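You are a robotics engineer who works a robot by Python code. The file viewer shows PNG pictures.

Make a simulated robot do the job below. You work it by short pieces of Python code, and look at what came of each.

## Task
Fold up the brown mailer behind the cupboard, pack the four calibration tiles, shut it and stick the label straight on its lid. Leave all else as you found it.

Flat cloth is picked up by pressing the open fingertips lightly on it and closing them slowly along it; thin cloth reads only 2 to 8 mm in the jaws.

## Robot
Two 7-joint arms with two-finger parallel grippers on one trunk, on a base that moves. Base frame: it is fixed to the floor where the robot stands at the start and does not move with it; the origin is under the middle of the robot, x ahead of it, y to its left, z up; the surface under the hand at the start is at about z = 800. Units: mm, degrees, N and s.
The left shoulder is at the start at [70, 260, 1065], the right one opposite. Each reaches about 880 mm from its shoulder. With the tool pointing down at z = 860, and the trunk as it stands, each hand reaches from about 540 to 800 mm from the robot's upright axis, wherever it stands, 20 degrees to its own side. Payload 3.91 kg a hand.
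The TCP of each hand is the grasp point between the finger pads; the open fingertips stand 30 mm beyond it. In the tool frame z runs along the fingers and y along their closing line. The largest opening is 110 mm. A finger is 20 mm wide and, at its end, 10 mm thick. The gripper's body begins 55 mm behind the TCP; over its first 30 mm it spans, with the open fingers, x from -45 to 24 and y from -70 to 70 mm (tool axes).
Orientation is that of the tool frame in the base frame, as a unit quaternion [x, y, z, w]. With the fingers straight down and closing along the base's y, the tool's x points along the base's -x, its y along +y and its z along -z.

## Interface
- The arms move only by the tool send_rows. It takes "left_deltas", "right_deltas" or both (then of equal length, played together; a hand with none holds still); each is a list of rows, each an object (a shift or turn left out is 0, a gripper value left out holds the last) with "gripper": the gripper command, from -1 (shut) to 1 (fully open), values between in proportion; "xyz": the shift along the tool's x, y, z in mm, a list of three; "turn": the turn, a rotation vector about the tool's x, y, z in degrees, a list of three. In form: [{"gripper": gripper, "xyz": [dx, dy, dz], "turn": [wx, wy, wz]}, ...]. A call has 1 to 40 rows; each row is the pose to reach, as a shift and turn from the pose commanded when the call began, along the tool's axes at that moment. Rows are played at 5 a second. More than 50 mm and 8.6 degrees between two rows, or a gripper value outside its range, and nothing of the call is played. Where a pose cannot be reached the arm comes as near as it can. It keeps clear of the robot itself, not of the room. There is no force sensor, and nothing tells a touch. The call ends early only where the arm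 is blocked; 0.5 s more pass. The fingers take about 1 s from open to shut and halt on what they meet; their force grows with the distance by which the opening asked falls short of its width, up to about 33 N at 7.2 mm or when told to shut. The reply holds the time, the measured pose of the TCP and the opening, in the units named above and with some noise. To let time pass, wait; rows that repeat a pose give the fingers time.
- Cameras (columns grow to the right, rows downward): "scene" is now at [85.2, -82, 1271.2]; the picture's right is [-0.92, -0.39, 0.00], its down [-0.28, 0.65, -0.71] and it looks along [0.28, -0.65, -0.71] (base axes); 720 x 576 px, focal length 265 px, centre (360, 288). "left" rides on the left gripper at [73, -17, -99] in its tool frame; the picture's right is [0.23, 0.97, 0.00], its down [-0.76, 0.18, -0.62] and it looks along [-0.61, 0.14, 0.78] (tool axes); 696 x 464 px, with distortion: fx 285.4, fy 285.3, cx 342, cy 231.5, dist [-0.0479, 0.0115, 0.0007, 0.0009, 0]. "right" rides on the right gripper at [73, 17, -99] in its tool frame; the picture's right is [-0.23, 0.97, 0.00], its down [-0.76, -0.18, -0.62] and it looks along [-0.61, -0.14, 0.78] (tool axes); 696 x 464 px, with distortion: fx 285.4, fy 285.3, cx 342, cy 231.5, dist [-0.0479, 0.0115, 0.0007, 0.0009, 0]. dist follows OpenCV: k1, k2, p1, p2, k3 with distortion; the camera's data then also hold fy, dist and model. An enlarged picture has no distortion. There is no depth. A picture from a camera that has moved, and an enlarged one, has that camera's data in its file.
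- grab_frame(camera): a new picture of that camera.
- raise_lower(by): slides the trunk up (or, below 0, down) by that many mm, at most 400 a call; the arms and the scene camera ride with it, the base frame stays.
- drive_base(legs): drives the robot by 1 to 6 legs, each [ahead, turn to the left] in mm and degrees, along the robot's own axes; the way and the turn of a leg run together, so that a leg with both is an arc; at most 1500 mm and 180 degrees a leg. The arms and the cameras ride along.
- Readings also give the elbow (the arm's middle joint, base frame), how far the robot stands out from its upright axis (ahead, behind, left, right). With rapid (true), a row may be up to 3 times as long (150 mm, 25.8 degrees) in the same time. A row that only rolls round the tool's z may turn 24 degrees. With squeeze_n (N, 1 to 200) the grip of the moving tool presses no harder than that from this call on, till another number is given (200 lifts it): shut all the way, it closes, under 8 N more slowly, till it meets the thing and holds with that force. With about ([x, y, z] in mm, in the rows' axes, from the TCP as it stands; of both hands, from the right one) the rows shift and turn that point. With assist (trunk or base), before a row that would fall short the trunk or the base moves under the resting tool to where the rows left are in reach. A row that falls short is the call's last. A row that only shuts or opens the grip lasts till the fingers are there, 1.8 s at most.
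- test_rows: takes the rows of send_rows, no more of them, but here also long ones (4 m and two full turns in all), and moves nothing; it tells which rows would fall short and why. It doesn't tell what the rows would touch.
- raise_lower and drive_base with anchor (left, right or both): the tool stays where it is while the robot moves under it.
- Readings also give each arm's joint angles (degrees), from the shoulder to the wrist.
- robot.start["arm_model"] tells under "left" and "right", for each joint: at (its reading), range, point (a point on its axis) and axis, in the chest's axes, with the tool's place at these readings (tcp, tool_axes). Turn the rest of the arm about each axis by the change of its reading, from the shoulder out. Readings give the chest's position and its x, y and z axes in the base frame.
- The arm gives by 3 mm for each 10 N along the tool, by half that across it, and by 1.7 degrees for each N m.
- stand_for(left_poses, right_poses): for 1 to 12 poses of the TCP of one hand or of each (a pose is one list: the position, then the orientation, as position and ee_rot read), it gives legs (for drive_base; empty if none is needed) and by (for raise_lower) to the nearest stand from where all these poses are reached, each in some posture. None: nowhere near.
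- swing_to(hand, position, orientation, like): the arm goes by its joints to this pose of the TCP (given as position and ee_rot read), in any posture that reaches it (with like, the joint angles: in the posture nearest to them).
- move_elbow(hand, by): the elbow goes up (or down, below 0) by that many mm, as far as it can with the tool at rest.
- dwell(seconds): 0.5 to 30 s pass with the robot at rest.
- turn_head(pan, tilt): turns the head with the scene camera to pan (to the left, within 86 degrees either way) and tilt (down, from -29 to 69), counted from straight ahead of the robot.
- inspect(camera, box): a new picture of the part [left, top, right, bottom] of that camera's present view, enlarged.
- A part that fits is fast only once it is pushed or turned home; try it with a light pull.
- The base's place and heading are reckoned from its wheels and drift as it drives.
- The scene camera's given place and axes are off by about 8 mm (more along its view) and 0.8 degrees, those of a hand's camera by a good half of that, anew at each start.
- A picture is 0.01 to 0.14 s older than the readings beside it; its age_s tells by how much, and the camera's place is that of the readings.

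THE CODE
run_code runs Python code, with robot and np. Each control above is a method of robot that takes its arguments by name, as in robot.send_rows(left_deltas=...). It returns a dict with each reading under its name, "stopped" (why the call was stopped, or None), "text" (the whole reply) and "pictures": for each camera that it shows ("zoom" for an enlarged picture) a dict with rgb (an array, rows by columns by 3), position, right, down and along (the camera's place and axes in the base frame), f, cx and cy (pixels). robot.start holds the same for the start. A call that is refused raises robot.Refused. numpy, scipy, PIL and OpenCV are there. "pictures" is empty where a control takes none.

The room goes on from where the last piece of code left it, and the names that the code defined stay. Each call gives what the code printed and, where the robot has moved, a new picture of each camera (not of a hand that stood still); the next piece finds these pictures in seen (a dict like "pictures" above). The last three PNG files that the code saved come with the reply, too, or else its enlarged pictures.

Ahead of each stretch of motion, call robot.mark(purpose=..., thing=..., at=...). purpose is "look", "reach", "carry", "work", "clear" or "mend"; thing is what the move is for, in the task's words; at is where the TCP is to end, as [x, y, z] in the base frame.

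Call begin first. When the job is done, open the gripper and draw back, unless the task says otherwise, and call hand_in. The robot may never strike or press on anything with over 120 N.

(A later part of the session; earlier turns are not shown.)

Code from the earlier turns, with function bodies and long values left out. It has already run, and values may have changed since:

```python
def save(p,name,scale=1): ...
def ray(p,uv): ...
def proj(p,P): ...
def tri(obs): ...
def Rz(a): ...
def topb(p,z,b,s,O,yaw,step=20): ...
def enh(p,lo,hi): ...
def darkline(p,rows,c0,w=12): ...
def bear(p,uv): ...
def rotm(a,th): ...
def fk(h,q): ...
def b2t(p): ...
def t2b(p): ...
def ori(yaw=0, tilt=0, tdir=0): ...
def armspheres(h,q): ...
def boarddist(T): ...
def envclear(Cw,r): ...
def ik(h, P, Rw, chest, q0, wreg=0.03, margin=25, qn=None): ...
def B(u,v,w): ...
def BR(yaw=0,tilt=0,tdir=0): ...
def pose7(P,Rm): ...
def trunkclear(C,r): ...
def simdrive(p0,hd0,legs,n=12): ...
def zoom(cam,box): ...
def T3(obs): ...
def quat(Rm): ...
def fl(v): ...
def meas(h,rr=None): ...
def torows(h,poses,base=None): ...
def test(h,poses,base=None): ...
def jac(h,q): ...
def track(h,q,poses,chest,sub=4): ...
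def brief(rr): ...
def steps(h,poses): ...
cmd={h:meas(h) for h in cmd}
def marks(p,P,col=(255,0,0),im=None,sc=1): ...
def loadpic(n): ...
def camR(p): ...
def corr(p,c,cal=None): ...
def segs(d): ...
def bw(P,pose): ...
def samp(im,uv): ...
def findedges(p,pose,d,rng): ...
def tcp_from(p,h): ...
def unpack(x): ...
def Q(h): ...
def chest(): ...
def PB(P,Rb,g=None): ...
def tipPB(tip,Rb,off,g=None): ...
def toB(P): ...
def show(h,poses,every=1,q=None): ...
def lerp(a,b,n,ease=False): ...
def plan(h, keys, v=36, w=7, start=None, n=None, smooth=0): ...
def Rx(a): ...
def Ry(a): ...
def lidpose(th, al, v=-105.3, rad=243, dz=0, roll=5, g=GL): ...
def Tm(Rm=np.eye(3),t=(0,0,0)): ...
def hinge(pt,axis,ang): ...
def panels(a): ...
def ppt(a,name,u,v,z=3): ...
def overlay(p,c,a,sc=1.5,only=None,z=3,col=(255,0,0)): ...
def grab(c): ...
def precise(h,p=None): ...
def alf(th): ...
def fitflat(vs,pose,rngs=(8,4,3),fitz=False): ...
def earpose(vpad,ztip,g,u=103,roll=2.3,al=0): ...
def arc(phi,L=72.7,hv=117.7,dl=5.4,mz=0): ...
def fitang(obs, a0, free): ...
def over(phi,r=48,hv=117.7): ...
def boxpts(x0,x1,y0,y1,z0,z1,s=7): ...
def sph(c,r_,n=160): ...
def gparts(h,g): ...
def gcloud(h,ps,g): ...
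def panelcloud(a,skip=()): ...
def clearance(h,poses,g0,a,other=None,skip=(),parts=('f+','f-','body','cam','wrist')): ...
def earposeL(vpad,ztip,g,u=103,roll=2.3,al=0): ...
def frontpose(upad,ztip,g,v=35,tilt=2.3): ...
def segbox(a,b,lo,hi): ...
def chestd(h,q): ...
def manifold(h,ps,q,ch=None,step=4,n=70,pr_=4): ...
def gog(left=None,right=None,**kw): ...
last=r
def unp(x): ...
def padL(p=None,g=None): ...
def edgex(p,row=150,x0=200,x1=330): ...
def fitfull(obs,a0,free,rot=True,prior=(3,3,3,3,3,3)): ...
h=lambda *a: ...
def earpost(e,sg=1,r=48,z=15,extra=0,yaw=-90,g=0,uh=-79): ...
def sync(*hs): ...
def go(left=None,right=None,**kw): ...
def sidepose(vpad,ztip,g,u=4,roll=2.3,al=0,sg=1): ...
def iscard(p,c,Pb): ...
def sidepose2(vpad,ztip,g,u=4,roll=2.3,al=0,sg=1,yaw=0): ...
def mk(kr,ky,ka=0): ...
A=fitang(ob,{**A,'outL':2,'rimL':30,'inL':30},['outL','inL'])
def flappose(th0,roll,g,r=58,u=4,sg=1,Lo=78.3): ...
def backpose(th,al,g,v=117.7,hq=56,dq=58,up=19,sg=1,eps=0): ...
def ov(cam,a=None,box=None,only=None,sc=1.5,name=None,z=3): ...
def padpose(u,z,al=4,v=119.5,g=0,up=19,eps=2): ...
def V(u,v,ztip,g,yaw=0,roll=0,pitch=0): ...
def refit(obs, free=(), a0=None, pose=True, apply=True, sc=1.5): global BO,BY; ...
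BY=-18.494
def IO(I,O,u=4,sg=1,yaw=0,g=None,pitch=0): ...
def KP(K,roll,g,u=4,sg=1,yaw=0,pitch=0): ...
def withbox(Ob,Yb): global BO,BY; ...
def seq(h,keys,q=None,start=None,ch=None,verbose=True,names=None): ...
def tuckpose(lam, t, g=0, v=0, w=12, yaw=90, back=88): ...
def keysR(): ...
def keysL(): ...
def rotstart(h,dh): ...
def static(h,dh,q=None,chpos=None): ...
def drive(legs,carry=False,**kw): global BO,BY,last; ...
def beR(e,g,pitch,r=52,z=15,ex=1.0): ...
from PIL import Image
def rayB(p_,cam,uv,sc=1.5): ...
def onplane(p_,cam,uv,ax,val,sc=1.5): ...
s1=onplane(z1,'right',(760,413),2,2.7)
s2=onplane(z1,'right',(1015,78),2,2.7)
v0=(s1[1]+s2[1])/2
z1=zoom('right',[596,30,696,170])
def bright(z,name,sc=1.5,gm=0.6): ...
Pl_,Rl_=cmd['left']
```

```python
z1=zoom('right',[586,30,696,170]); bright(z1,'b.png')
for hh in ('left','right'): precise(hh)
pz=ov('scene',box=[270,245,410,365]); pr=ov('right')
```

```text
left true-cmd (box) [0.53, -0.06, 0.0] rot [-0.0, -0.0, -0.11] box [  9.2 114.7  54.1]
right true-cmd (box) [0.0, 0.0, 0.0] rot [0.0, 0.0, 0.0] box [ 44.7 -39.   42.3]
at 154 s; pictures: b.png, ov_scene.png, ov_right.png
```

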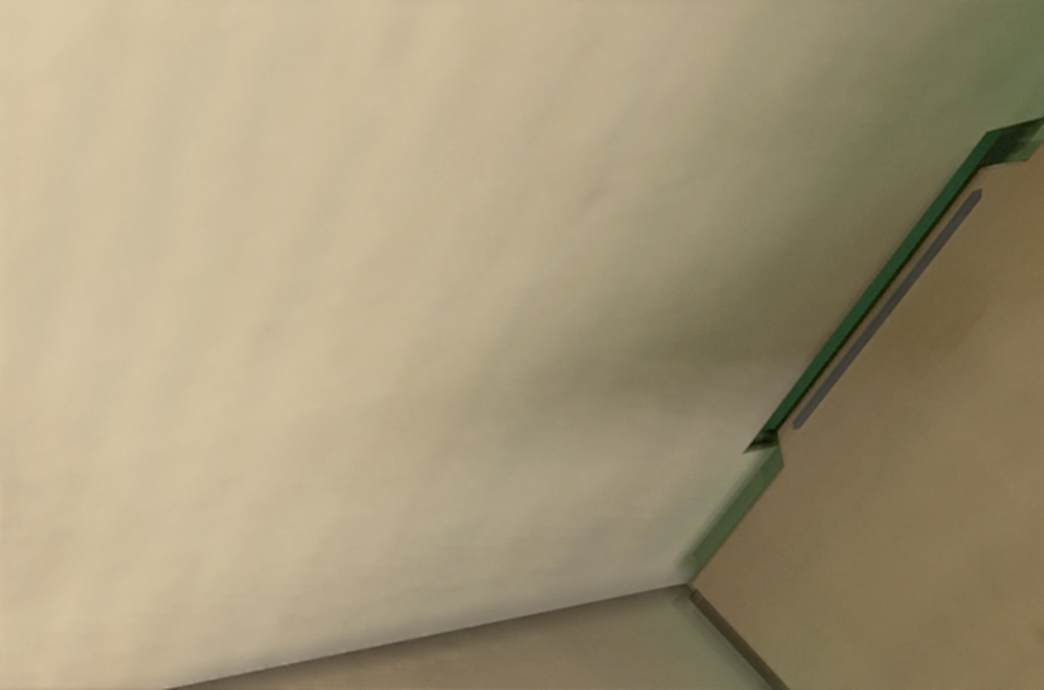

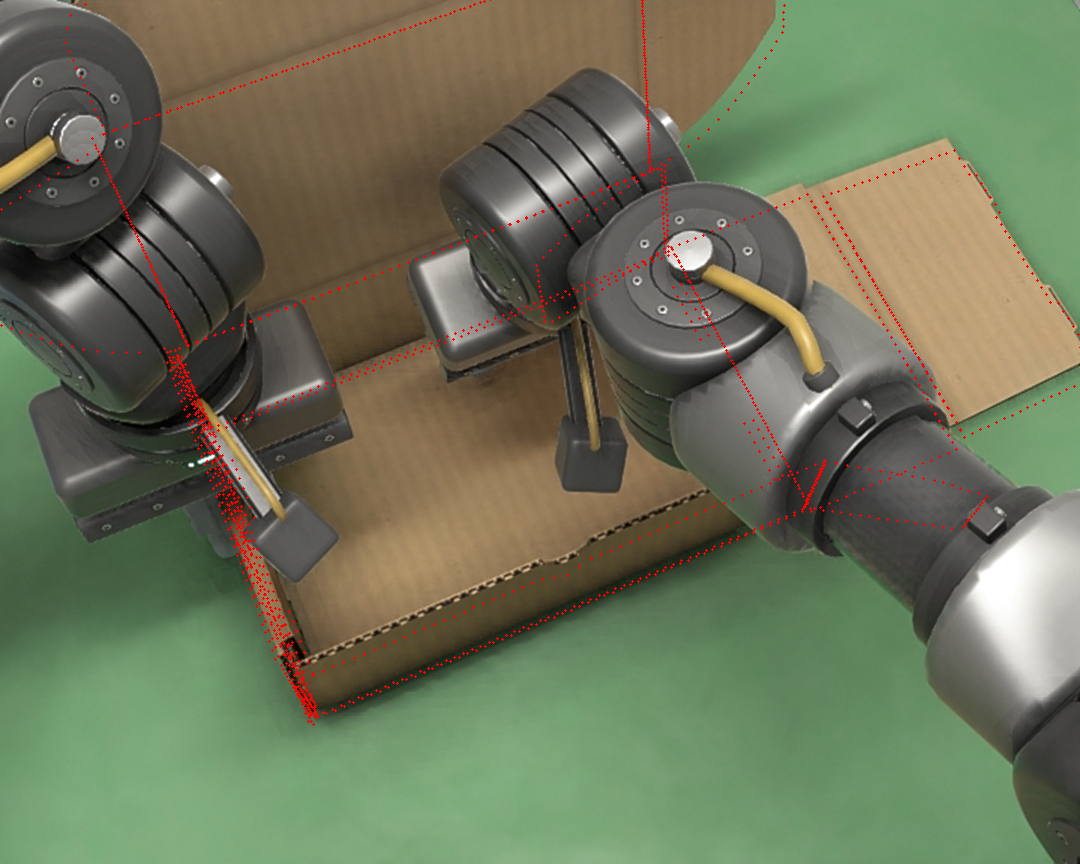

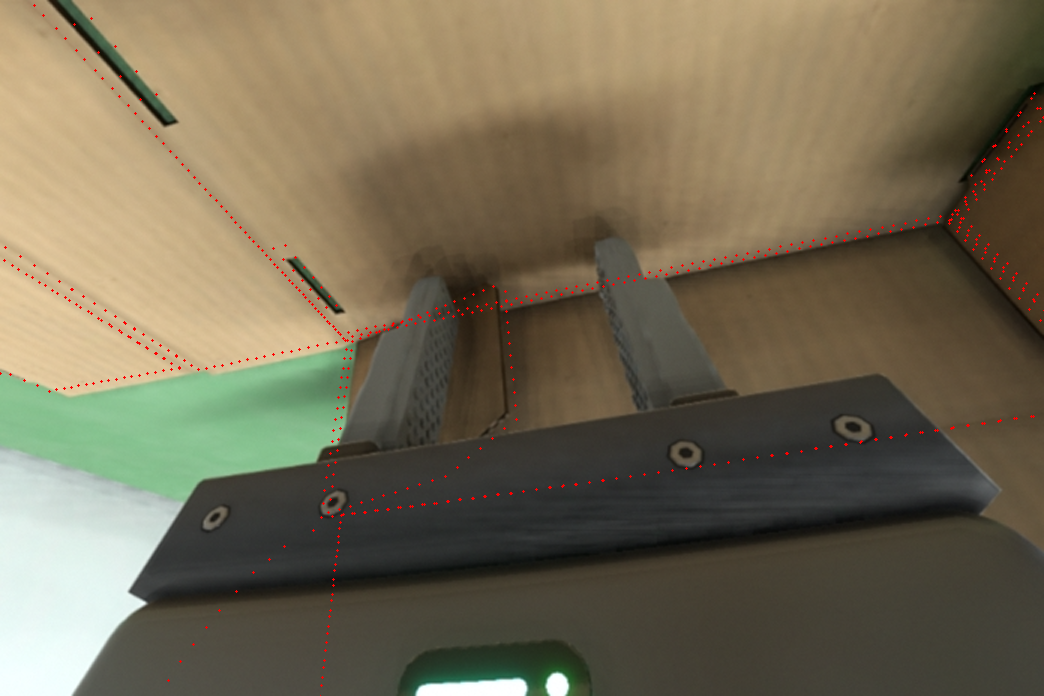

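```python
obs=[('right',pr,'base',-25,-112.3,3,(178,123)),('right',pr,'base',25,-112.3,3,(296,257)),('right',pr,'base',56.5,-112.3,3,(344,311)),('right',pr,'inR',71.3,-276.4,3,(70,396)),
     ('right',pr,'base',56.5,112.3,3,(960,181)),('right',pr,'base',25,112.3,3,(1034,86)),('scene',pz,'inR',71.3,-276.4,3,(947,139)),('scene',pz,'front',-151.8,118,1.4,(303,661)),('scene',pz,'front',-141,0,1.4,(560,563))]
refit(obs,('front',))
pl=grab('left'); pc=corr(pl,'left'); Pl_,Rl_=cmd['left']
for uv in ((200,279),(333,296),(480,318)):
    d_=np.array(ray(pc,np.array(uv,float))).ravel()[-3:]; o=Rl_.T@(np.array(pc['position'])-Pl_); dt=Rl_.T@d_
    print(uv,(o+dt*(24-o[0])/dt[0]).round(1),(o+dt*(-55-o[2])/dt[2]).round(1))
print(toB(Pl_))
u0=toB(Pl_)[0]; v0=toB(Pl_)[1]
PP=[V(u0+5*i,v0,24,0,pitch=-8*i) for i in range(1,5)]+[V(u0+20,v0,10,0,pitch=-32)]
show('left',PP); print(test('left',PP))
clearance('left',PP[:4],9,A,skip=('outL','inL','ebL','efL'))
```

```text
shift u,v,yaw [ 5.1 -1.3  0.8] {'front': 84.2} res [-1.7, -0.4, -0.4, 1.2, 0.1, 1.8, -1.5, 2.1, 1.1, 1.5, 0.7, 0.1, -0.8, -1.4, -4.0, 2.6, 2.3, -2.3]
(200, 279) [ 24.  -34.8 -56.4] [ 22.3 -35.4 -55. ]
(333, 296) [ 24.   -4.5 -55.6] [ 23.2  -4.3 -55. ]
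(480, 318) [ 24.   34.5 -56.2] [ 22.5  35.9 -55. ]
[  5.3 116.1  54.1]
l 0 [  6. 116.  54.] [56, 11, -96, 70, -63, -34, 157] e 0.1 clr [423, 269, 360, 53, 102] trunk 85
l 1 [  7. 116.  53.] [55, 11, -98, 75, -59, -44, 159] e 0.1 clr [422, 292, 355, 48, 97] trunk 85
l 2 [  8. 116.  51.] [55, 11, -102, 78, -54, -53, 160] e 0.1 clr [422, 315, 353, 40, 81] trunk 84
l 3 [  9. 116.  49.] [54, 11, -107, 80, -47, -61, 160] e 0.1 clr [421, 328, 355, 32, 63] trunk 82
l 4 [  9. 116.  35.] [54, 10, -109, 77, -43, -60, 158] e 0.0 clr [421, 331, 360, 26, 49] trunk 79
every row is in reach
left {'f+': (1, 'rimL', 0), 'f-': (1, 'rimL', 0), 'body': (7, 'rimL', 3), 'table': (71, 'cam', 3), 'cam': (22, 'front', 3), 'wrist': (48, 'tuck', 0)}
at 154 s; pictures: scene
```

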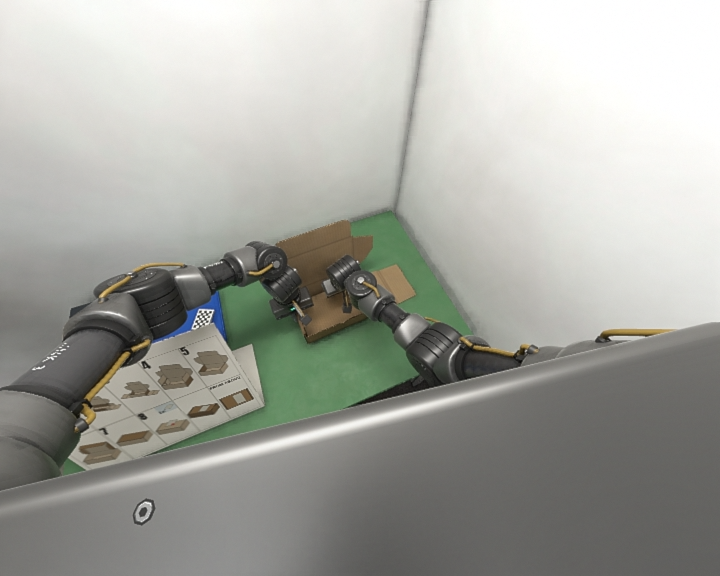

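```python
import cv2
def drawpts(p_,cam,pts,name,sc=1.5,col=(255,0,0)):
    pc=corr(p_,cam); im=cv2.resize(np.asarray(p_['rgb']).astype(np.uint8),None,fx=sc,fy=sc,interpolation=cv2.INTER_CUBIC)
    for X in pts:
        uv=np.array(proj(pc,np.array(X,float))).ravel()*sc
        cv2.circle(im,(int(uv[0]),int(uv[1])),3,col,-1)
    Image.fromarray(im).save(name)
pb=zoom('scene',[120,290,290,440])
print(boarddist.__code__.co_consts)
drawpts(pb,'scene',[t2b(np.array(x,float)) for x in ((483,-109,1069),(343,-109,803),(534,-109,803),(413,-109,936),(483,0,1069))],'a.png')
tr=track('left',Q('left'),PP,chest())
for t in tr[-2:]:
    o_=armspheres('left',t[0]); Cw=chest()[0]+o_[0]@Rz(chest()[1]).T
    T_=np.array([b2t(x) for x in Cw])
    print([ (np.round(T_[i]).astype(int).tolist(),int(o_[1][i]),int(np.array(envclear(Cw[i:i+1],o_[1][i:i+1])).ravel()[3])) for i in range(len(Cw))])
```

```text
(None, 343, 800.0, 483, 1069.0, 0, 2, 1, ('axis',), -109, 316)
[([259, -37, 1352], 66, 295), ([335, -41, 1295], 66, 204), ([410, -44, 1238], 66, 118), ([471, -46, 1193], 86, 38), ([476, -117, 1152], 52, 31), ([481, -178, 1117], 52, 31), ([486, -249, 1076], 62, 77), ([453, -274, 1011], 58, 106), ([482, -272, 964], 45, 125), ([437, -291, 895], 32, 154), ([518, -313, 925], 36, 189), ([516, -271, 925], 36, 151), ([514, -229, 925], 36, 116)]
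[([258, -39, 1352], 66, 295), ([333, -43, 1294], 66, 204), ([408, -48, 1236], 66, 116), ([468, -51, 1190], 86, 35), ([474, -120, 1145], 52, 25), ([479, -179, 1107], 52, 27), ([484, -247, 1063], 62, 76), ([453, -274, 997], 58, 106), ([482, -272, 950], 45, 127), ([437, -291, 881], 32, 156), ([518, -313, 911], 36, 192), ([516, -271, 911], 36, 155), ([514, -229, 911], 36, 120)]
at 154 s; pictures: a.png
```

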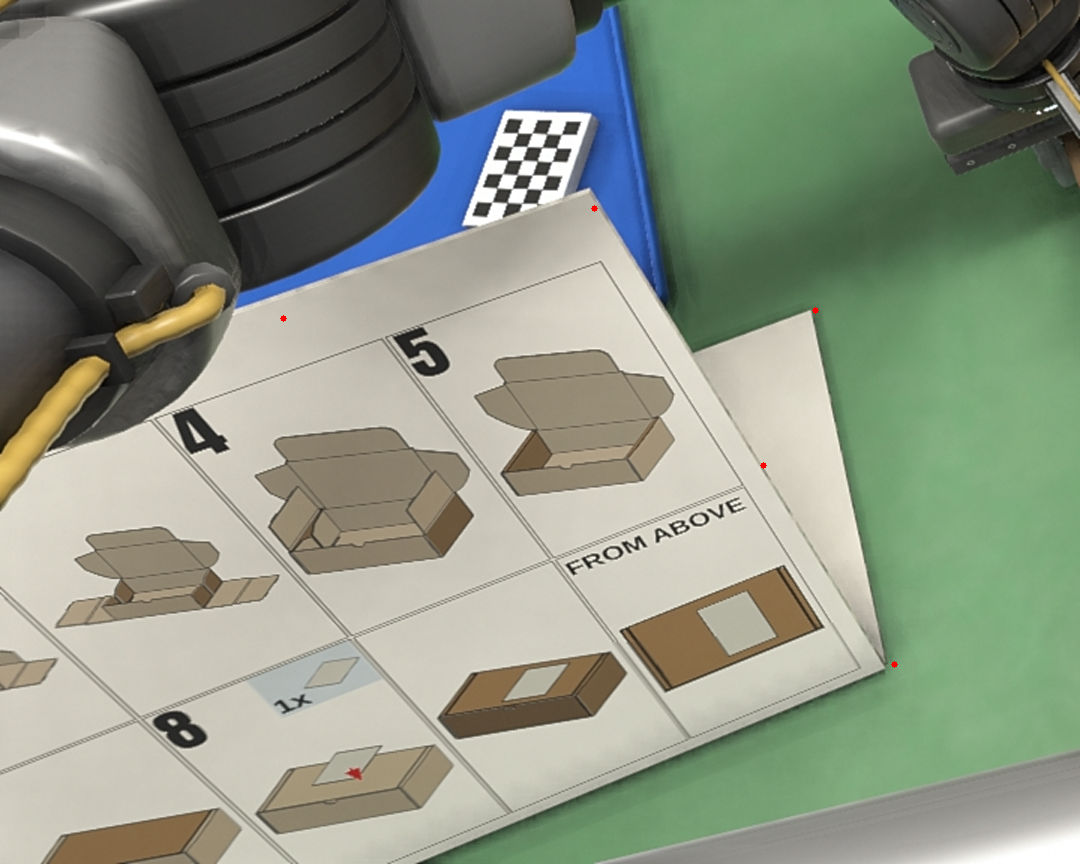

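```python
PP=[V(u0+4.5*i,v0,24,0,pitch=-7.5*i) for i in range(1,5)]+[V(u0+18,v0,13,0,pitch=-30),V(u0+18,v0,2,0,pitch=-30)]
robot.mark(purpose='work',thing='press the top of the left side wall of the brown mailer down',at=fl(V(u0+18,v0,16,0,pitch=-30)[0]))
gog(left=PP,squeeze_n=10)
print(last['text'][:60],last['text'][-200:])
z1=zoom('right',[586,30,696,170]); bright(z1,'b.png')
pz=ov('scene',box=[270,245,410,365])
```

```text
left: P[ 489.8 -371.8  841. ] box[  9.  116.5  41. ] err[ 0.7  0.4 13. ] rot[ 0.1  1.  -0.4] open 9.4 q[49, 13, -98, 77, -43, -61, 146] elbowT[ 450.  -31. 1176.]
right: P[ 493.7 -529.4  844.5] box[ 36.7 -38.7  44.5] err[-2.5 -0.5  2.2] rot[ 0.1 -0.4  0. ] open 50.0 q[22, -7, -29, 62, 1, -67, 16] elbowT[ 240. -514. 1078.]
t 156.3 chest [-10.1, -280.4, 1422.2] base [-5.9, -277.1, -21.7] stopped None
["left joints allow a turn about the tool's z of: [360.0, -170.0]"]
t: 156.3
left_position: [489.8, -371.8, 841.0]
left_ee_rot:  
stands out: [584.0, 284.0, 387.0, 324.0]
chest position: [-10.1, -280.4, 1422.2]
chest axes: [[0.9291, -0.3697, 0.003], [0.3697, 0.9291, 0.0002], [-0.0029, 0.0009, 1.0]]
head pan, tilt: [-12.0, 60.1]
at 158 s; pictures: scene, left, b.png, ov_scene.png
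```

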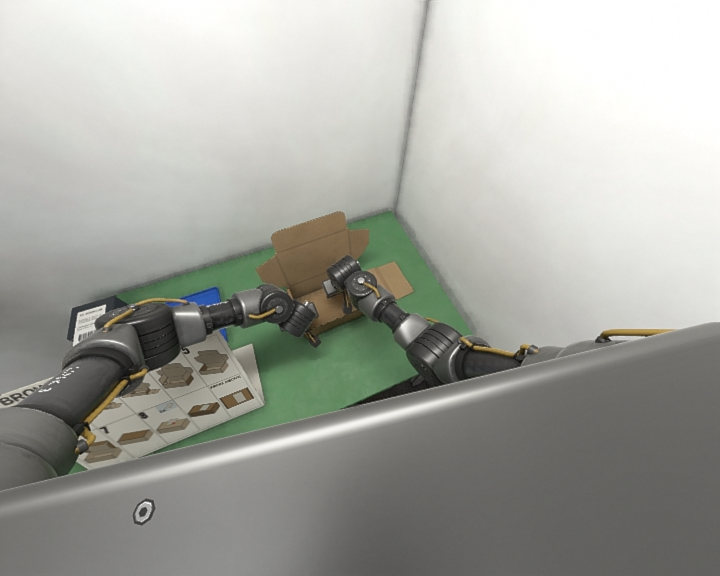

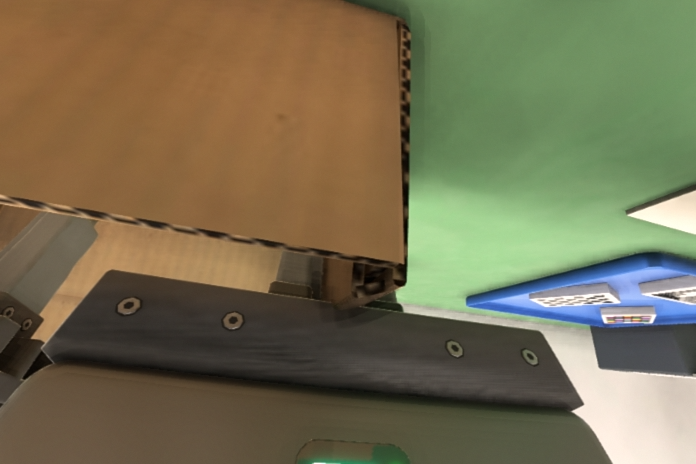

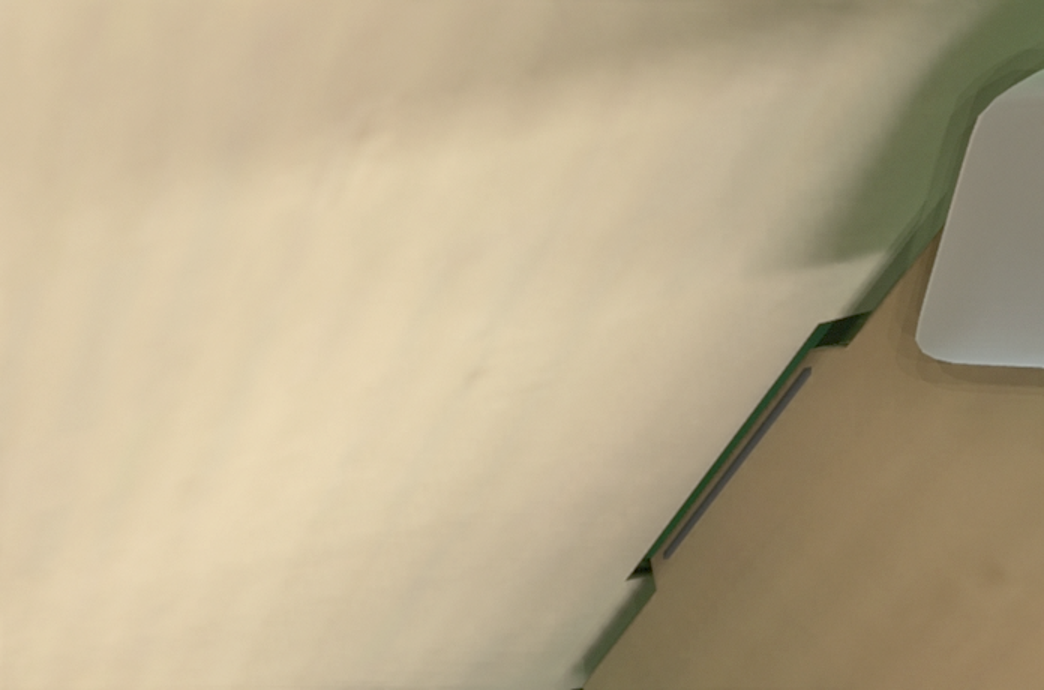

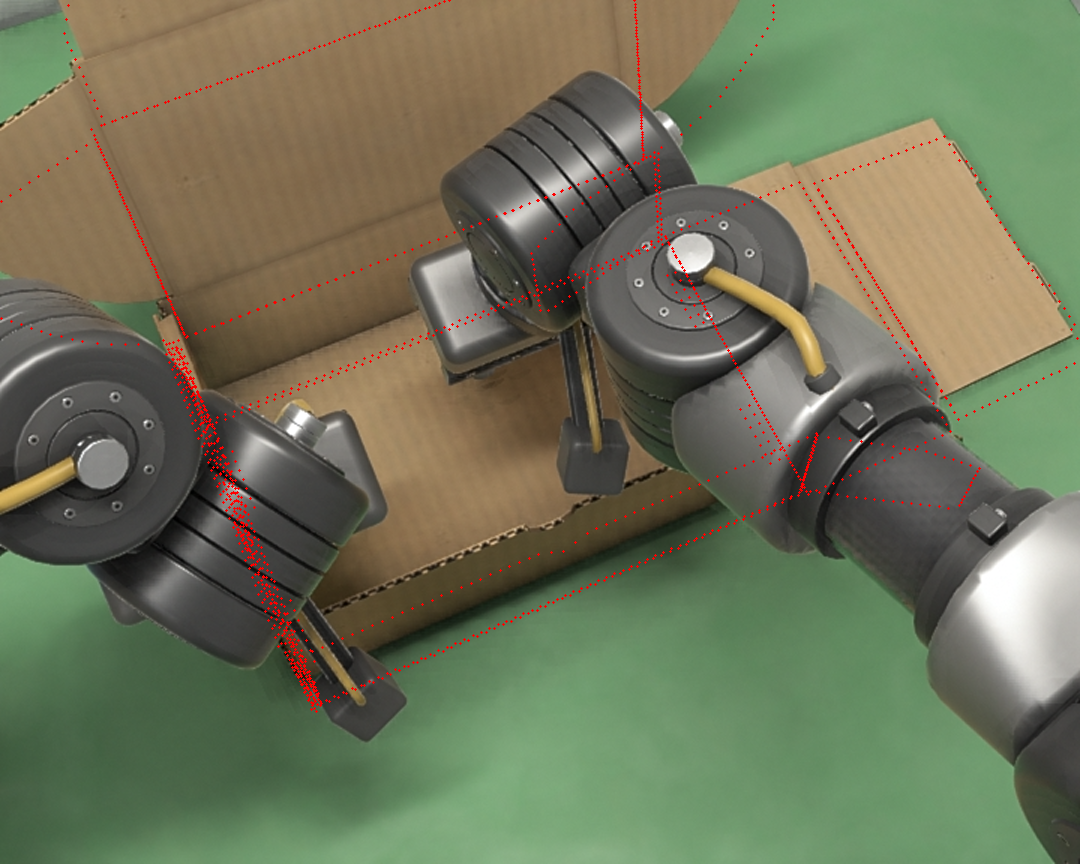

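```python
z2=zoom('left',[300,235,430,325]); bright(z2,'a.png')
pr=grab('right'); save(pr,'r.png',1.5)
s1=onplane(z1,'right',(627,580),2,2.7); s2=onplane(z1,'right',(819,323),2,2.7); print('slot inner edge',s1.round(1),s2.round(1))
v0_=(s1[1]+s2[1])/2
for dv in (0.5,1.0,1.5):
  print('dv',dv,[onplane(z1,'right',uv,1,v0_+dv).round(1).tolist() for uv in ((651,561),(815,348),(656,590),(582,688),(846,346))])
```

```text
slot inner edge [ 73.6 112.3   2.7] [ 41.7 112.5   2.7]
dv 0.5 [[70.6, 112.9, 3.2], [43.9, 112.9, 3.6], [72.6, 112.9, 6.0], [88.1, 112.9, 6.2], [42.2, 112.9, 6.1]]
dv 1.0 [[71.1, 113.4, 2.8], [44.3, 113.4, 3.2], [73.1, 113.4, 5.6], [88.7, 113.4, 5.7], [42.6, 113.4, 5.7]]
dv 1.5 [[71.5, 113.9, 2.4], [44.7, 113.9, 2.8], [73.5, 113.9, 5.2], [89.2, 113.9, 5.3], [43.0, 113.9, 5.3]]
at 158 s; pictures: a.png, r.png
```

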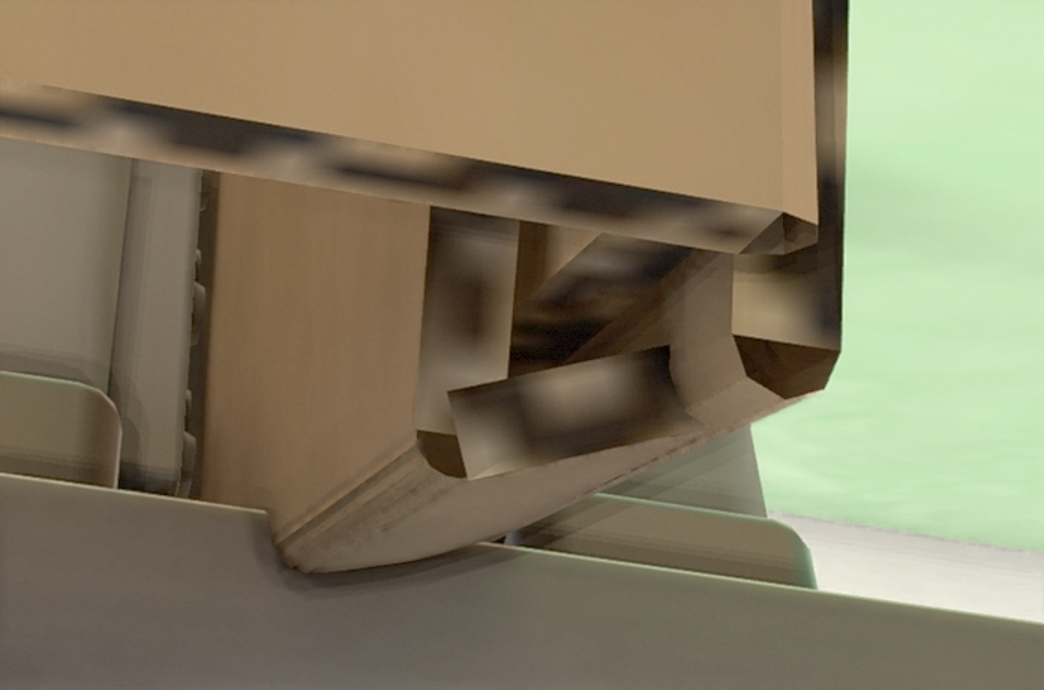

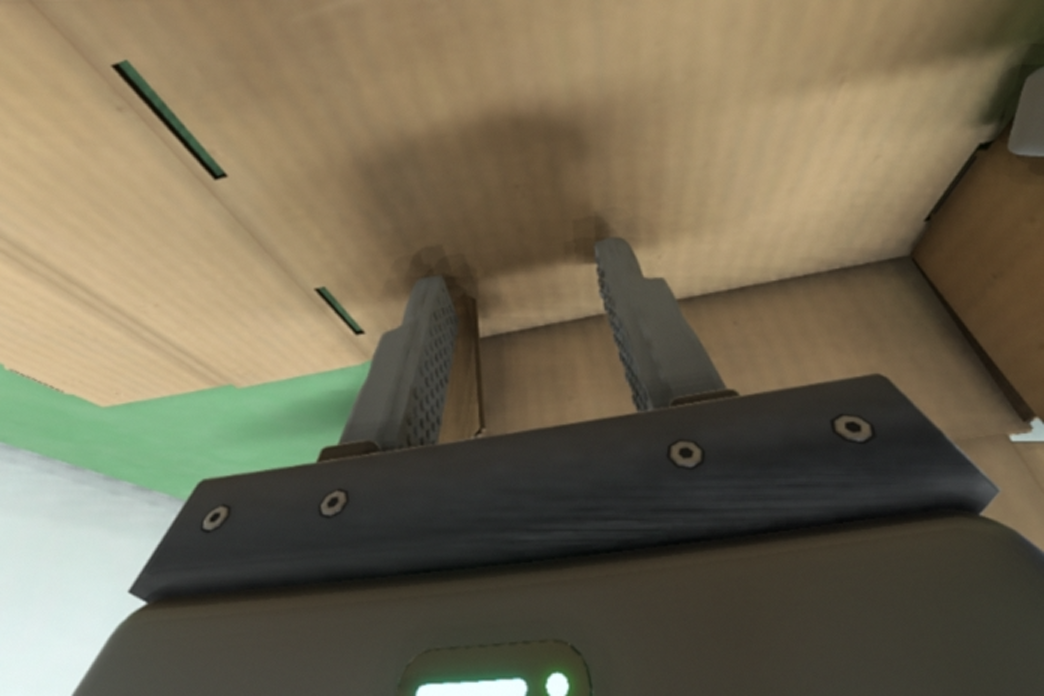

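```python
pz=zoom('scene',[250,200,420,360]); save(pz,'a.png',1.5)
obs=[('right',pr,'base',-25,-112.3,3,(227,176)),('right',pr,'base',-56.5,-112.3,3,(126,60)),('right',pr,'base',25,-112.3,3,(323,287)),('right',pr,'base',56.5,-112.3,3,(364,332)),('right',pr,'inR',71.3,-276.4,3,(103,406)),
     ('right',pr,'base',56.5,112.3,3,(926,220)),('right',pr,'base',25,112.3,3,(979,146))]
refit(obs)
A.update(ebR=140,rimL=67,inL=113)
pz=ov('scene',box=[250,200,420,360]); pl=ov('left',only=('front','base','outL','efL'))
```

```text
shift u,v,yaw [15.8 -0.1 -0.4] {} res [0.0, -0.6, 0.3, -0.5, 0.7, -0.2, 0.7, 0.6, -0.2, 0.9, -1.3, 0.4, -0.0, -1.3]
at 158 s; pictures: a.png, ov_scene.png, ov_left.png
```

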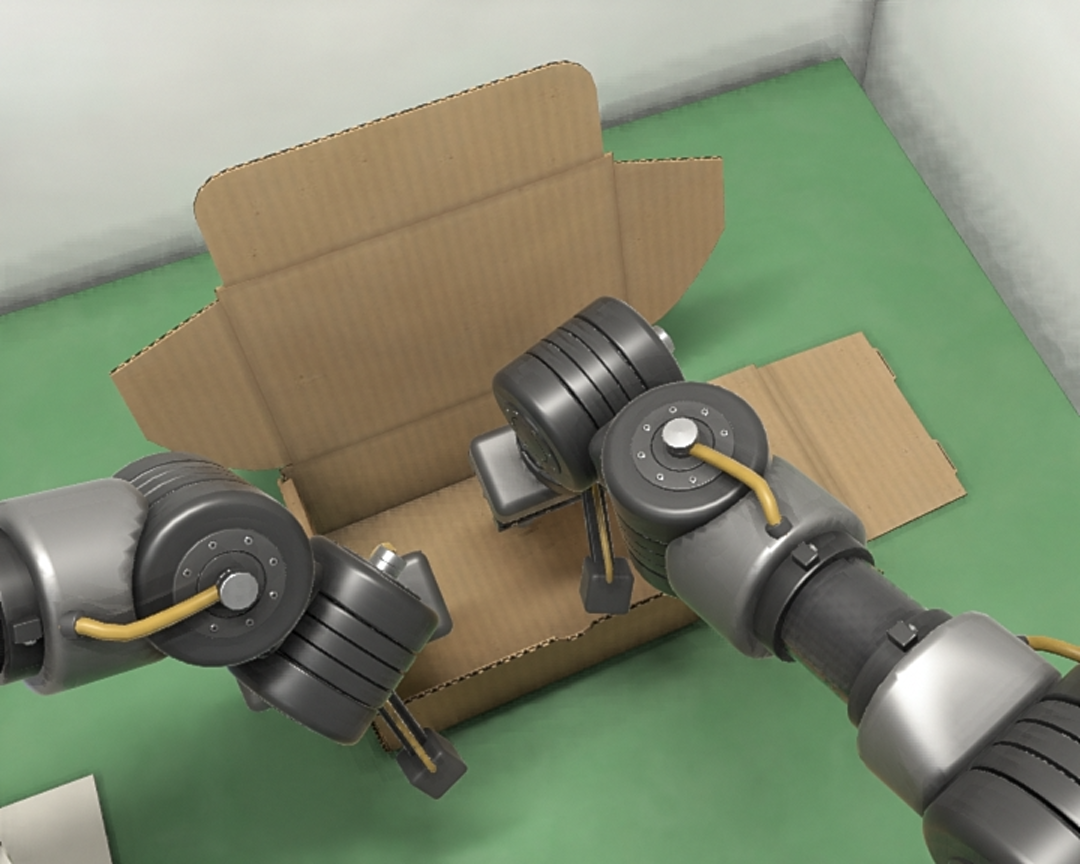

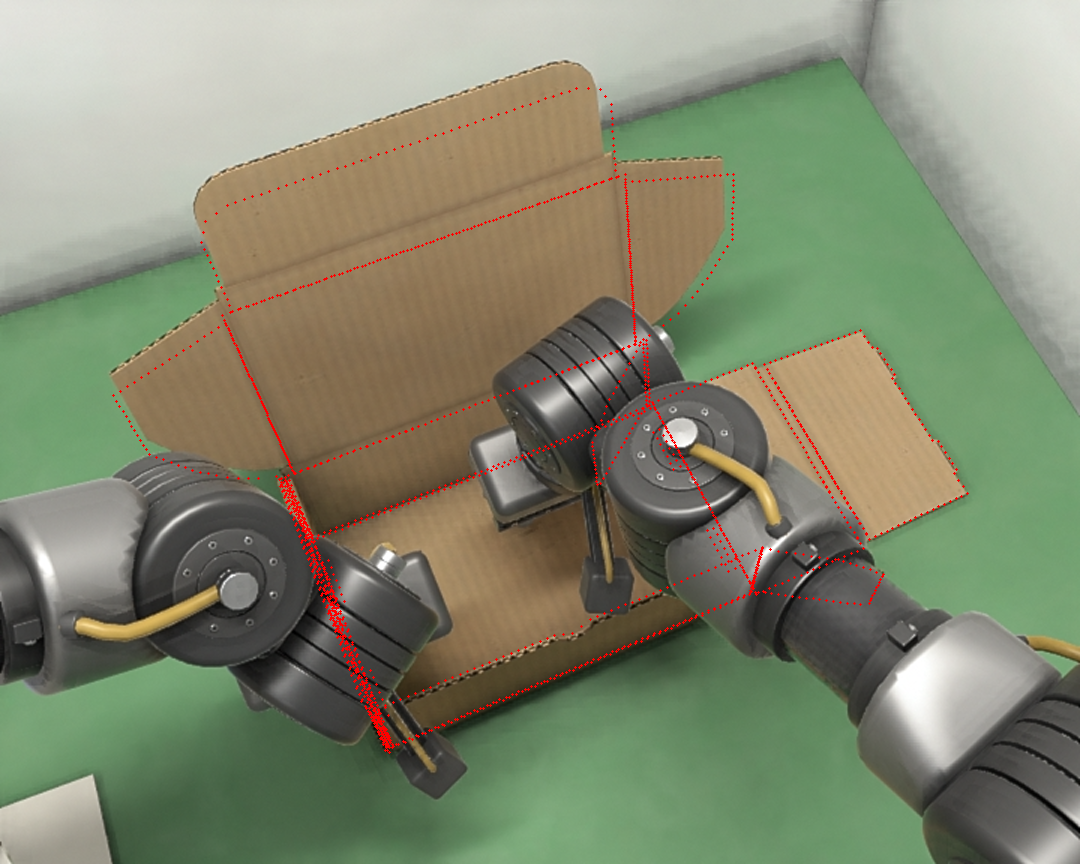

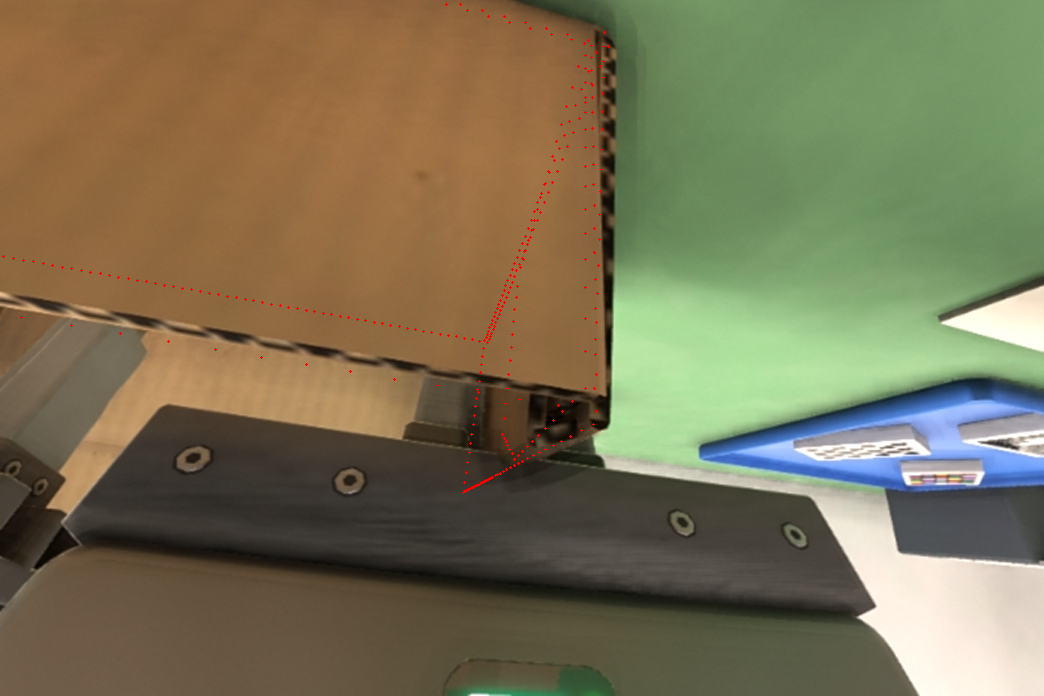

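```python
refit([('scene',pz,'lid',302,-110.5,1.4,(611,153)),('scene',pz,'lid',302,110.5,1.4,(216,288)),('scene',pz,'front',-141,0,1.4,(566,640))],('back','front'),pose=False)
print(toB(cmd['right'][0]),toB(cmd['left'][0]))
def fpost(e,r=54,z=15,extra=0,pitch=0,th=82.5):
    H=np.array([-76.5-(z+4)/np.tan(np.radians(th)),-117.7]); er=np.radians(e)
    dr=np.array([np.sin(er),-np.cos(er)]); n=np.array([-np.cos(er),-np.sin(er)])
    sup=1.4+10*abs(n[0])+11*abs(n[1])+extra
    C=H+r*dr+sup*n
    return V(C[0],C[1],z,0,pitch=pitch)
es=[-31,-5,22,50,78,105,130,150,165]
SW=[fpost(e,pitch=-4) for e in es]
st=fpost(-31,extra=16,z=22,pitch=-4)
for e,q_ in zip(es,SW): print(e,toB(q_[0]+q_[1][:,2]*30).round(1))
TR=[V(24,-41,45,50,pitch=-13),V(6,-56,82,36,pitch=-9),V(-32,-84,96,12,pitch=-9),V(-74,-108,97,0,pitch=-9),V(-116,-130,92,0,pitch=-9),fpost(-31,extra=20,z=58,pitch=-6),st]
show('right',TR+SW); print(test('right',TR+SW))
clearance('right',TR,50,dict(A,ebR=120),other=cmd['left'],skip=('ebR',))
clearance('right',SW,0,dict(A,ebR=87),skip=('efR',))
```

```text
shift u,v,yaw [ 0.  0. -0.] {'back': 83.9, 'front': 83.6} res [-0.0, -0.5, -1.9, 1.2, 4.5, -2.0]
[ 23.6 -37.9  42.3] [ -8.2 116.2  28. ]
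-31 [-120.2 -155.9   15. ]
-5 [ -96.  -170.4   15. ]
22 [ -72.5 -173.3   15. ]
50 [ -48.1 -164.9   15. ]
78 [ -29.1 -142.9   15. ]
105 [ -23.1 -117.8   15. ]
130 [-27.2 -95.4  15. ]
150 [-38.5 -78.7  15. ]
165 [-51.6 -69.1  15. ]
r 0 [ 17. -41.  74.] [22, -8, -26, 67, -1, -78, 15] e 0.0 clr [168, 274, 743, 265, 122] trunk 19
r 1 [  1. -56. 112.] [21, -7, -23, 76, -2, -90, 13] e 0.0 clr [168, 284, 758, 272, 160] trunk 20
r 2 [-37. -84. 126.] [15, -5, -19, 88, -4, -95, 11] e 0.0 clr [156, 321, 787, 290, 174] trunk 28
r 3 [ -79. -108.  127.] [9, -3, -16, 98, -5, -98, 8] e 0.0 clr [149, 362, 813, 310, 175] trunk 17
r 4 [-121. -130.  122.] [3, -1, -13, 105, -5, -99, 5] e 0.0 clr [146, 403, 837, 333, 170] trunk 18
r 5 [-146. -146.   88.] [0, -1, -10, 102, -5, -96, 2] e 0.0 clr [144, 422, 849, 349, 136] trunk 23
r 6 [-137. -148.   52.] [2, -1, -10, 93, -5, -91, 3] e 0.0 clr [140, 406, 853, 351, 100] trunk 25
r 7 [-122. -156.   45.] [4, -1, -9, 89, -6, -89, 2] e 0.1 clr [139, 391, 854, 360, 93] trunk 24
r 8 [ -98. -170.   45.] [8, -1, -7, 84, -6, -89, 0] e 0.0 clr [133, 366, 858, 376, 93] trunk 29
r 9 [ -75. -173.   45.] [12, -2, -7, 80, -6, -87, 0] e 0.0 clr [131, 343, 860, 381, 93] trunk 37
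r 10 [ -50. -165.   45.] [16, -2, -8, 74, -5, -86, 1] e 0.0 clr [134, 319, 859, 377, 93] trunk 37
r 11 [ -31. -143.   45.] [18, -4, -12, 70, -4, -84, 3] e 0.0 clr [141, 301, 846, 359, 93] trunk 32
r 12 [ -25. -118.   45.] [19, -5, -15, 68, -2, -84, 5] e 0.0 clr [150, 296, 820, 336, 93] trunk 28
r 13 [-29. -95.  45.] [19, -6, -18, 69, -1, -84, 7] e 0.1 clr [158, 301, 798, 314, 93] trunk 26
r 14 [-41. -79.  45.] [17, -6, -20, 71, 0, -85, 8] e 0.0 clr [162, 313, 782, 295, 93] trunk 25
r 15 [-54. -69.  45.] [15, -6, -22, 74, 1, -86, 9] e 0.0 clr [163, 326, 773, 283, 93] trunk 21
every row is in reach
Traceback (most recent call last):
  File "code129", line 15, in <module>
    clearance('right',TR,50,dict(A,ebR=120),other=cmd['left'],skip=('ebR',))
    ~~~~~~~~~^^^^^^^^^^^^^^^^^^^^^^^^^^^^^^^^^^^^^^^^^^^^^^^^^^^^^^^^^^^^^^^
  File "code50", line 17, in clearance
    ot=cKDTree(np.vstack(list(gcloud(oh,other[0],other[1]).values()))) if other and not isinstance(other,list) else None
                              ~~~~~~^^^^^^^^^^^^^^^^^^^^^^
  File "code49", line 16, in gcloud
    return {k:toB(v@ps[1].T+ps[0]) for k,v in gparts(h,g).items()}
                                              ~~~~~~^^^^^
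  File "code49", line 11, in gparts
    sg=-1 if h=='left' else 1;e=max(60,g/2+15)
                                ~~~^^^^^^^^^^^
ValueError: The truth value of an array with more than one element is ambiguous. Use a.any() or a.all()
at 158 s; pictures: scene
```

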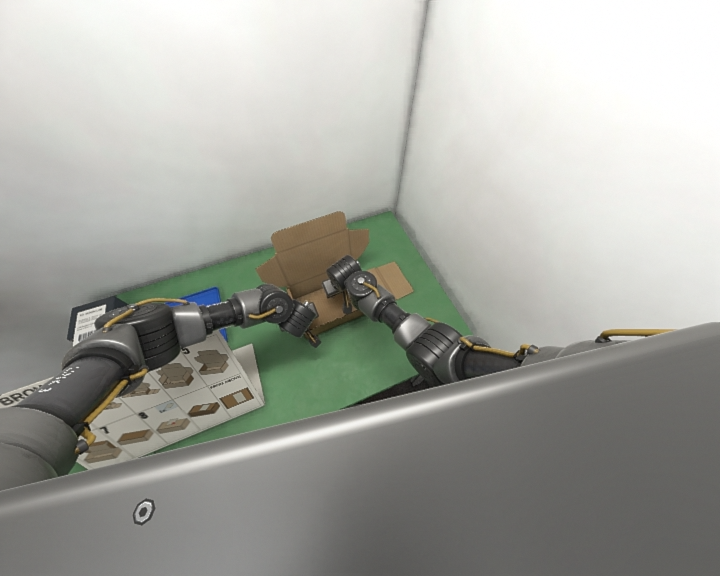

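```python
clearance('right',TR,50,dict(A,ebR=120),other=(cmd['left'],9),skip=('ebR',))
robot.mark(purpose='reach',thing='right front ear of the brown mailer',at=fl(TR[-1][0]))
gog(right=TR[:6],squeeze_n=200)
A.update(ebR=87)
pz=ov('scene',box=[270,235,420,365]); pr=ov('right')
```

```text
right {'f+': (19, 'front', 3), 'hand': (40, 'body', 0), 'f-': (14, 'efR', 6), 'body': (41, 'efR', 6), 'table': (105, 'body', 6), 'cam': (60, 'front', 0), 'wrist': (71, 'lid', 0)}
left: P[ 489.5 -371.1  838.6] box[ -8.  117.2  38.6] err[ 0.3  1.1 10.6] rot[ 0.3  1.4 -0.2] open 9.5 q[49, 13, -97, 76, -44, -60, 146] elbowT[ 451.  -33. 1171.]
right: P[ 312.  -609.8  886.1] box[-145.7 -146.4   86.1] err[ 0.5 -0.8 -1.7] rot[-0.1 -0.4 -0. ] open 0.1 q[-1, -1, -10, 102, -5, -95, 2] elbowT[  99. -539. 1044.]
t 160.0 chest [-9.8, -280.7, 1422.1] base [-5.9, -277.1, -21.7] stopped None
["right joints allow a turn about the tool's z of: [220.0, -160.0]"]
at 160 s; pictures: scene, right, ov_scene.png, ov_right.png
```

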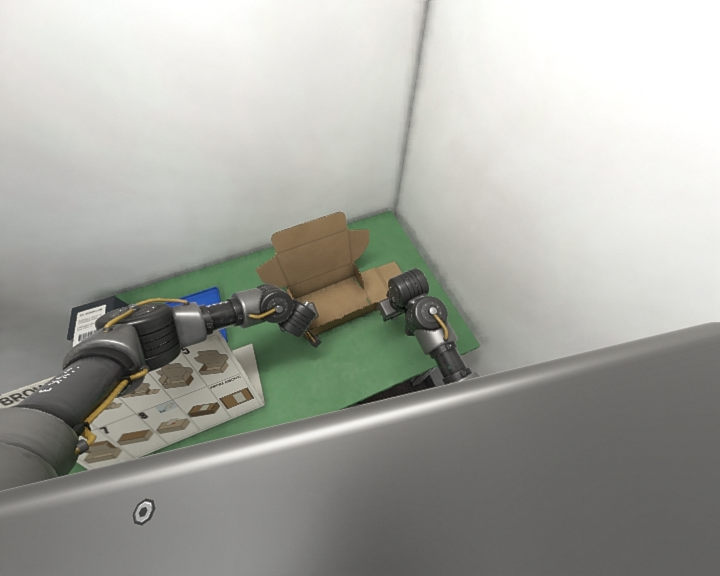

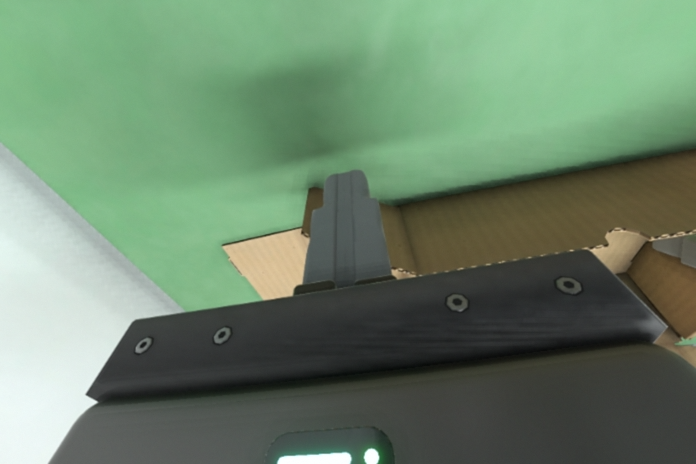

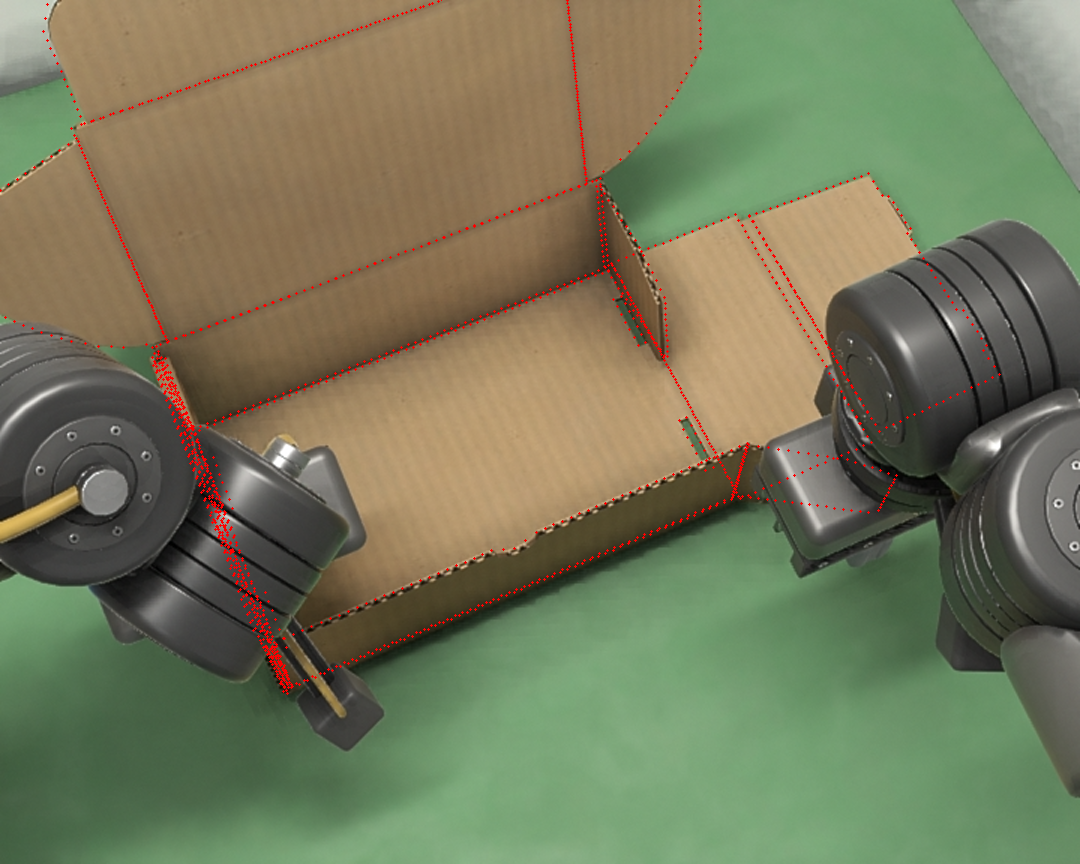

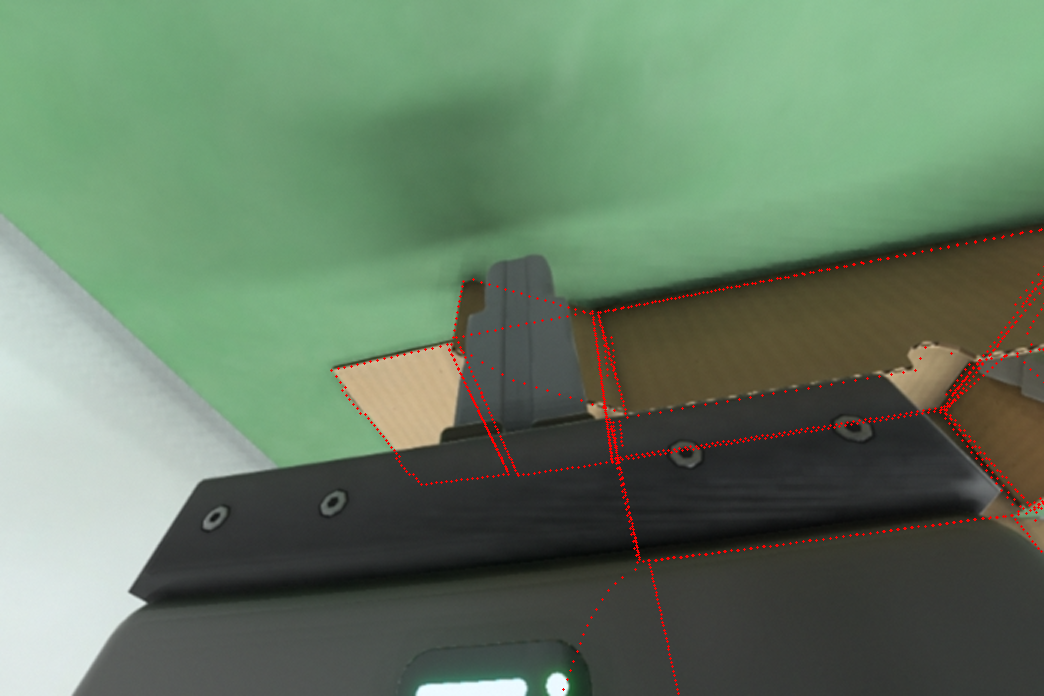

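```python
z1=zoom('right',[610,215,696,300]); bright(z1,'b.png')
z2=zoom('left',[300,235,430,325]); bright(z2,'a.png')
precise('left')
```

```text
left true-cmd (box) [-0.14, -0.45, 10.32] rot [0.28, 1.56, -0.23] box [ -8.4 115.7  38.3]
at 160 s; pictures: b.png, a.png
```

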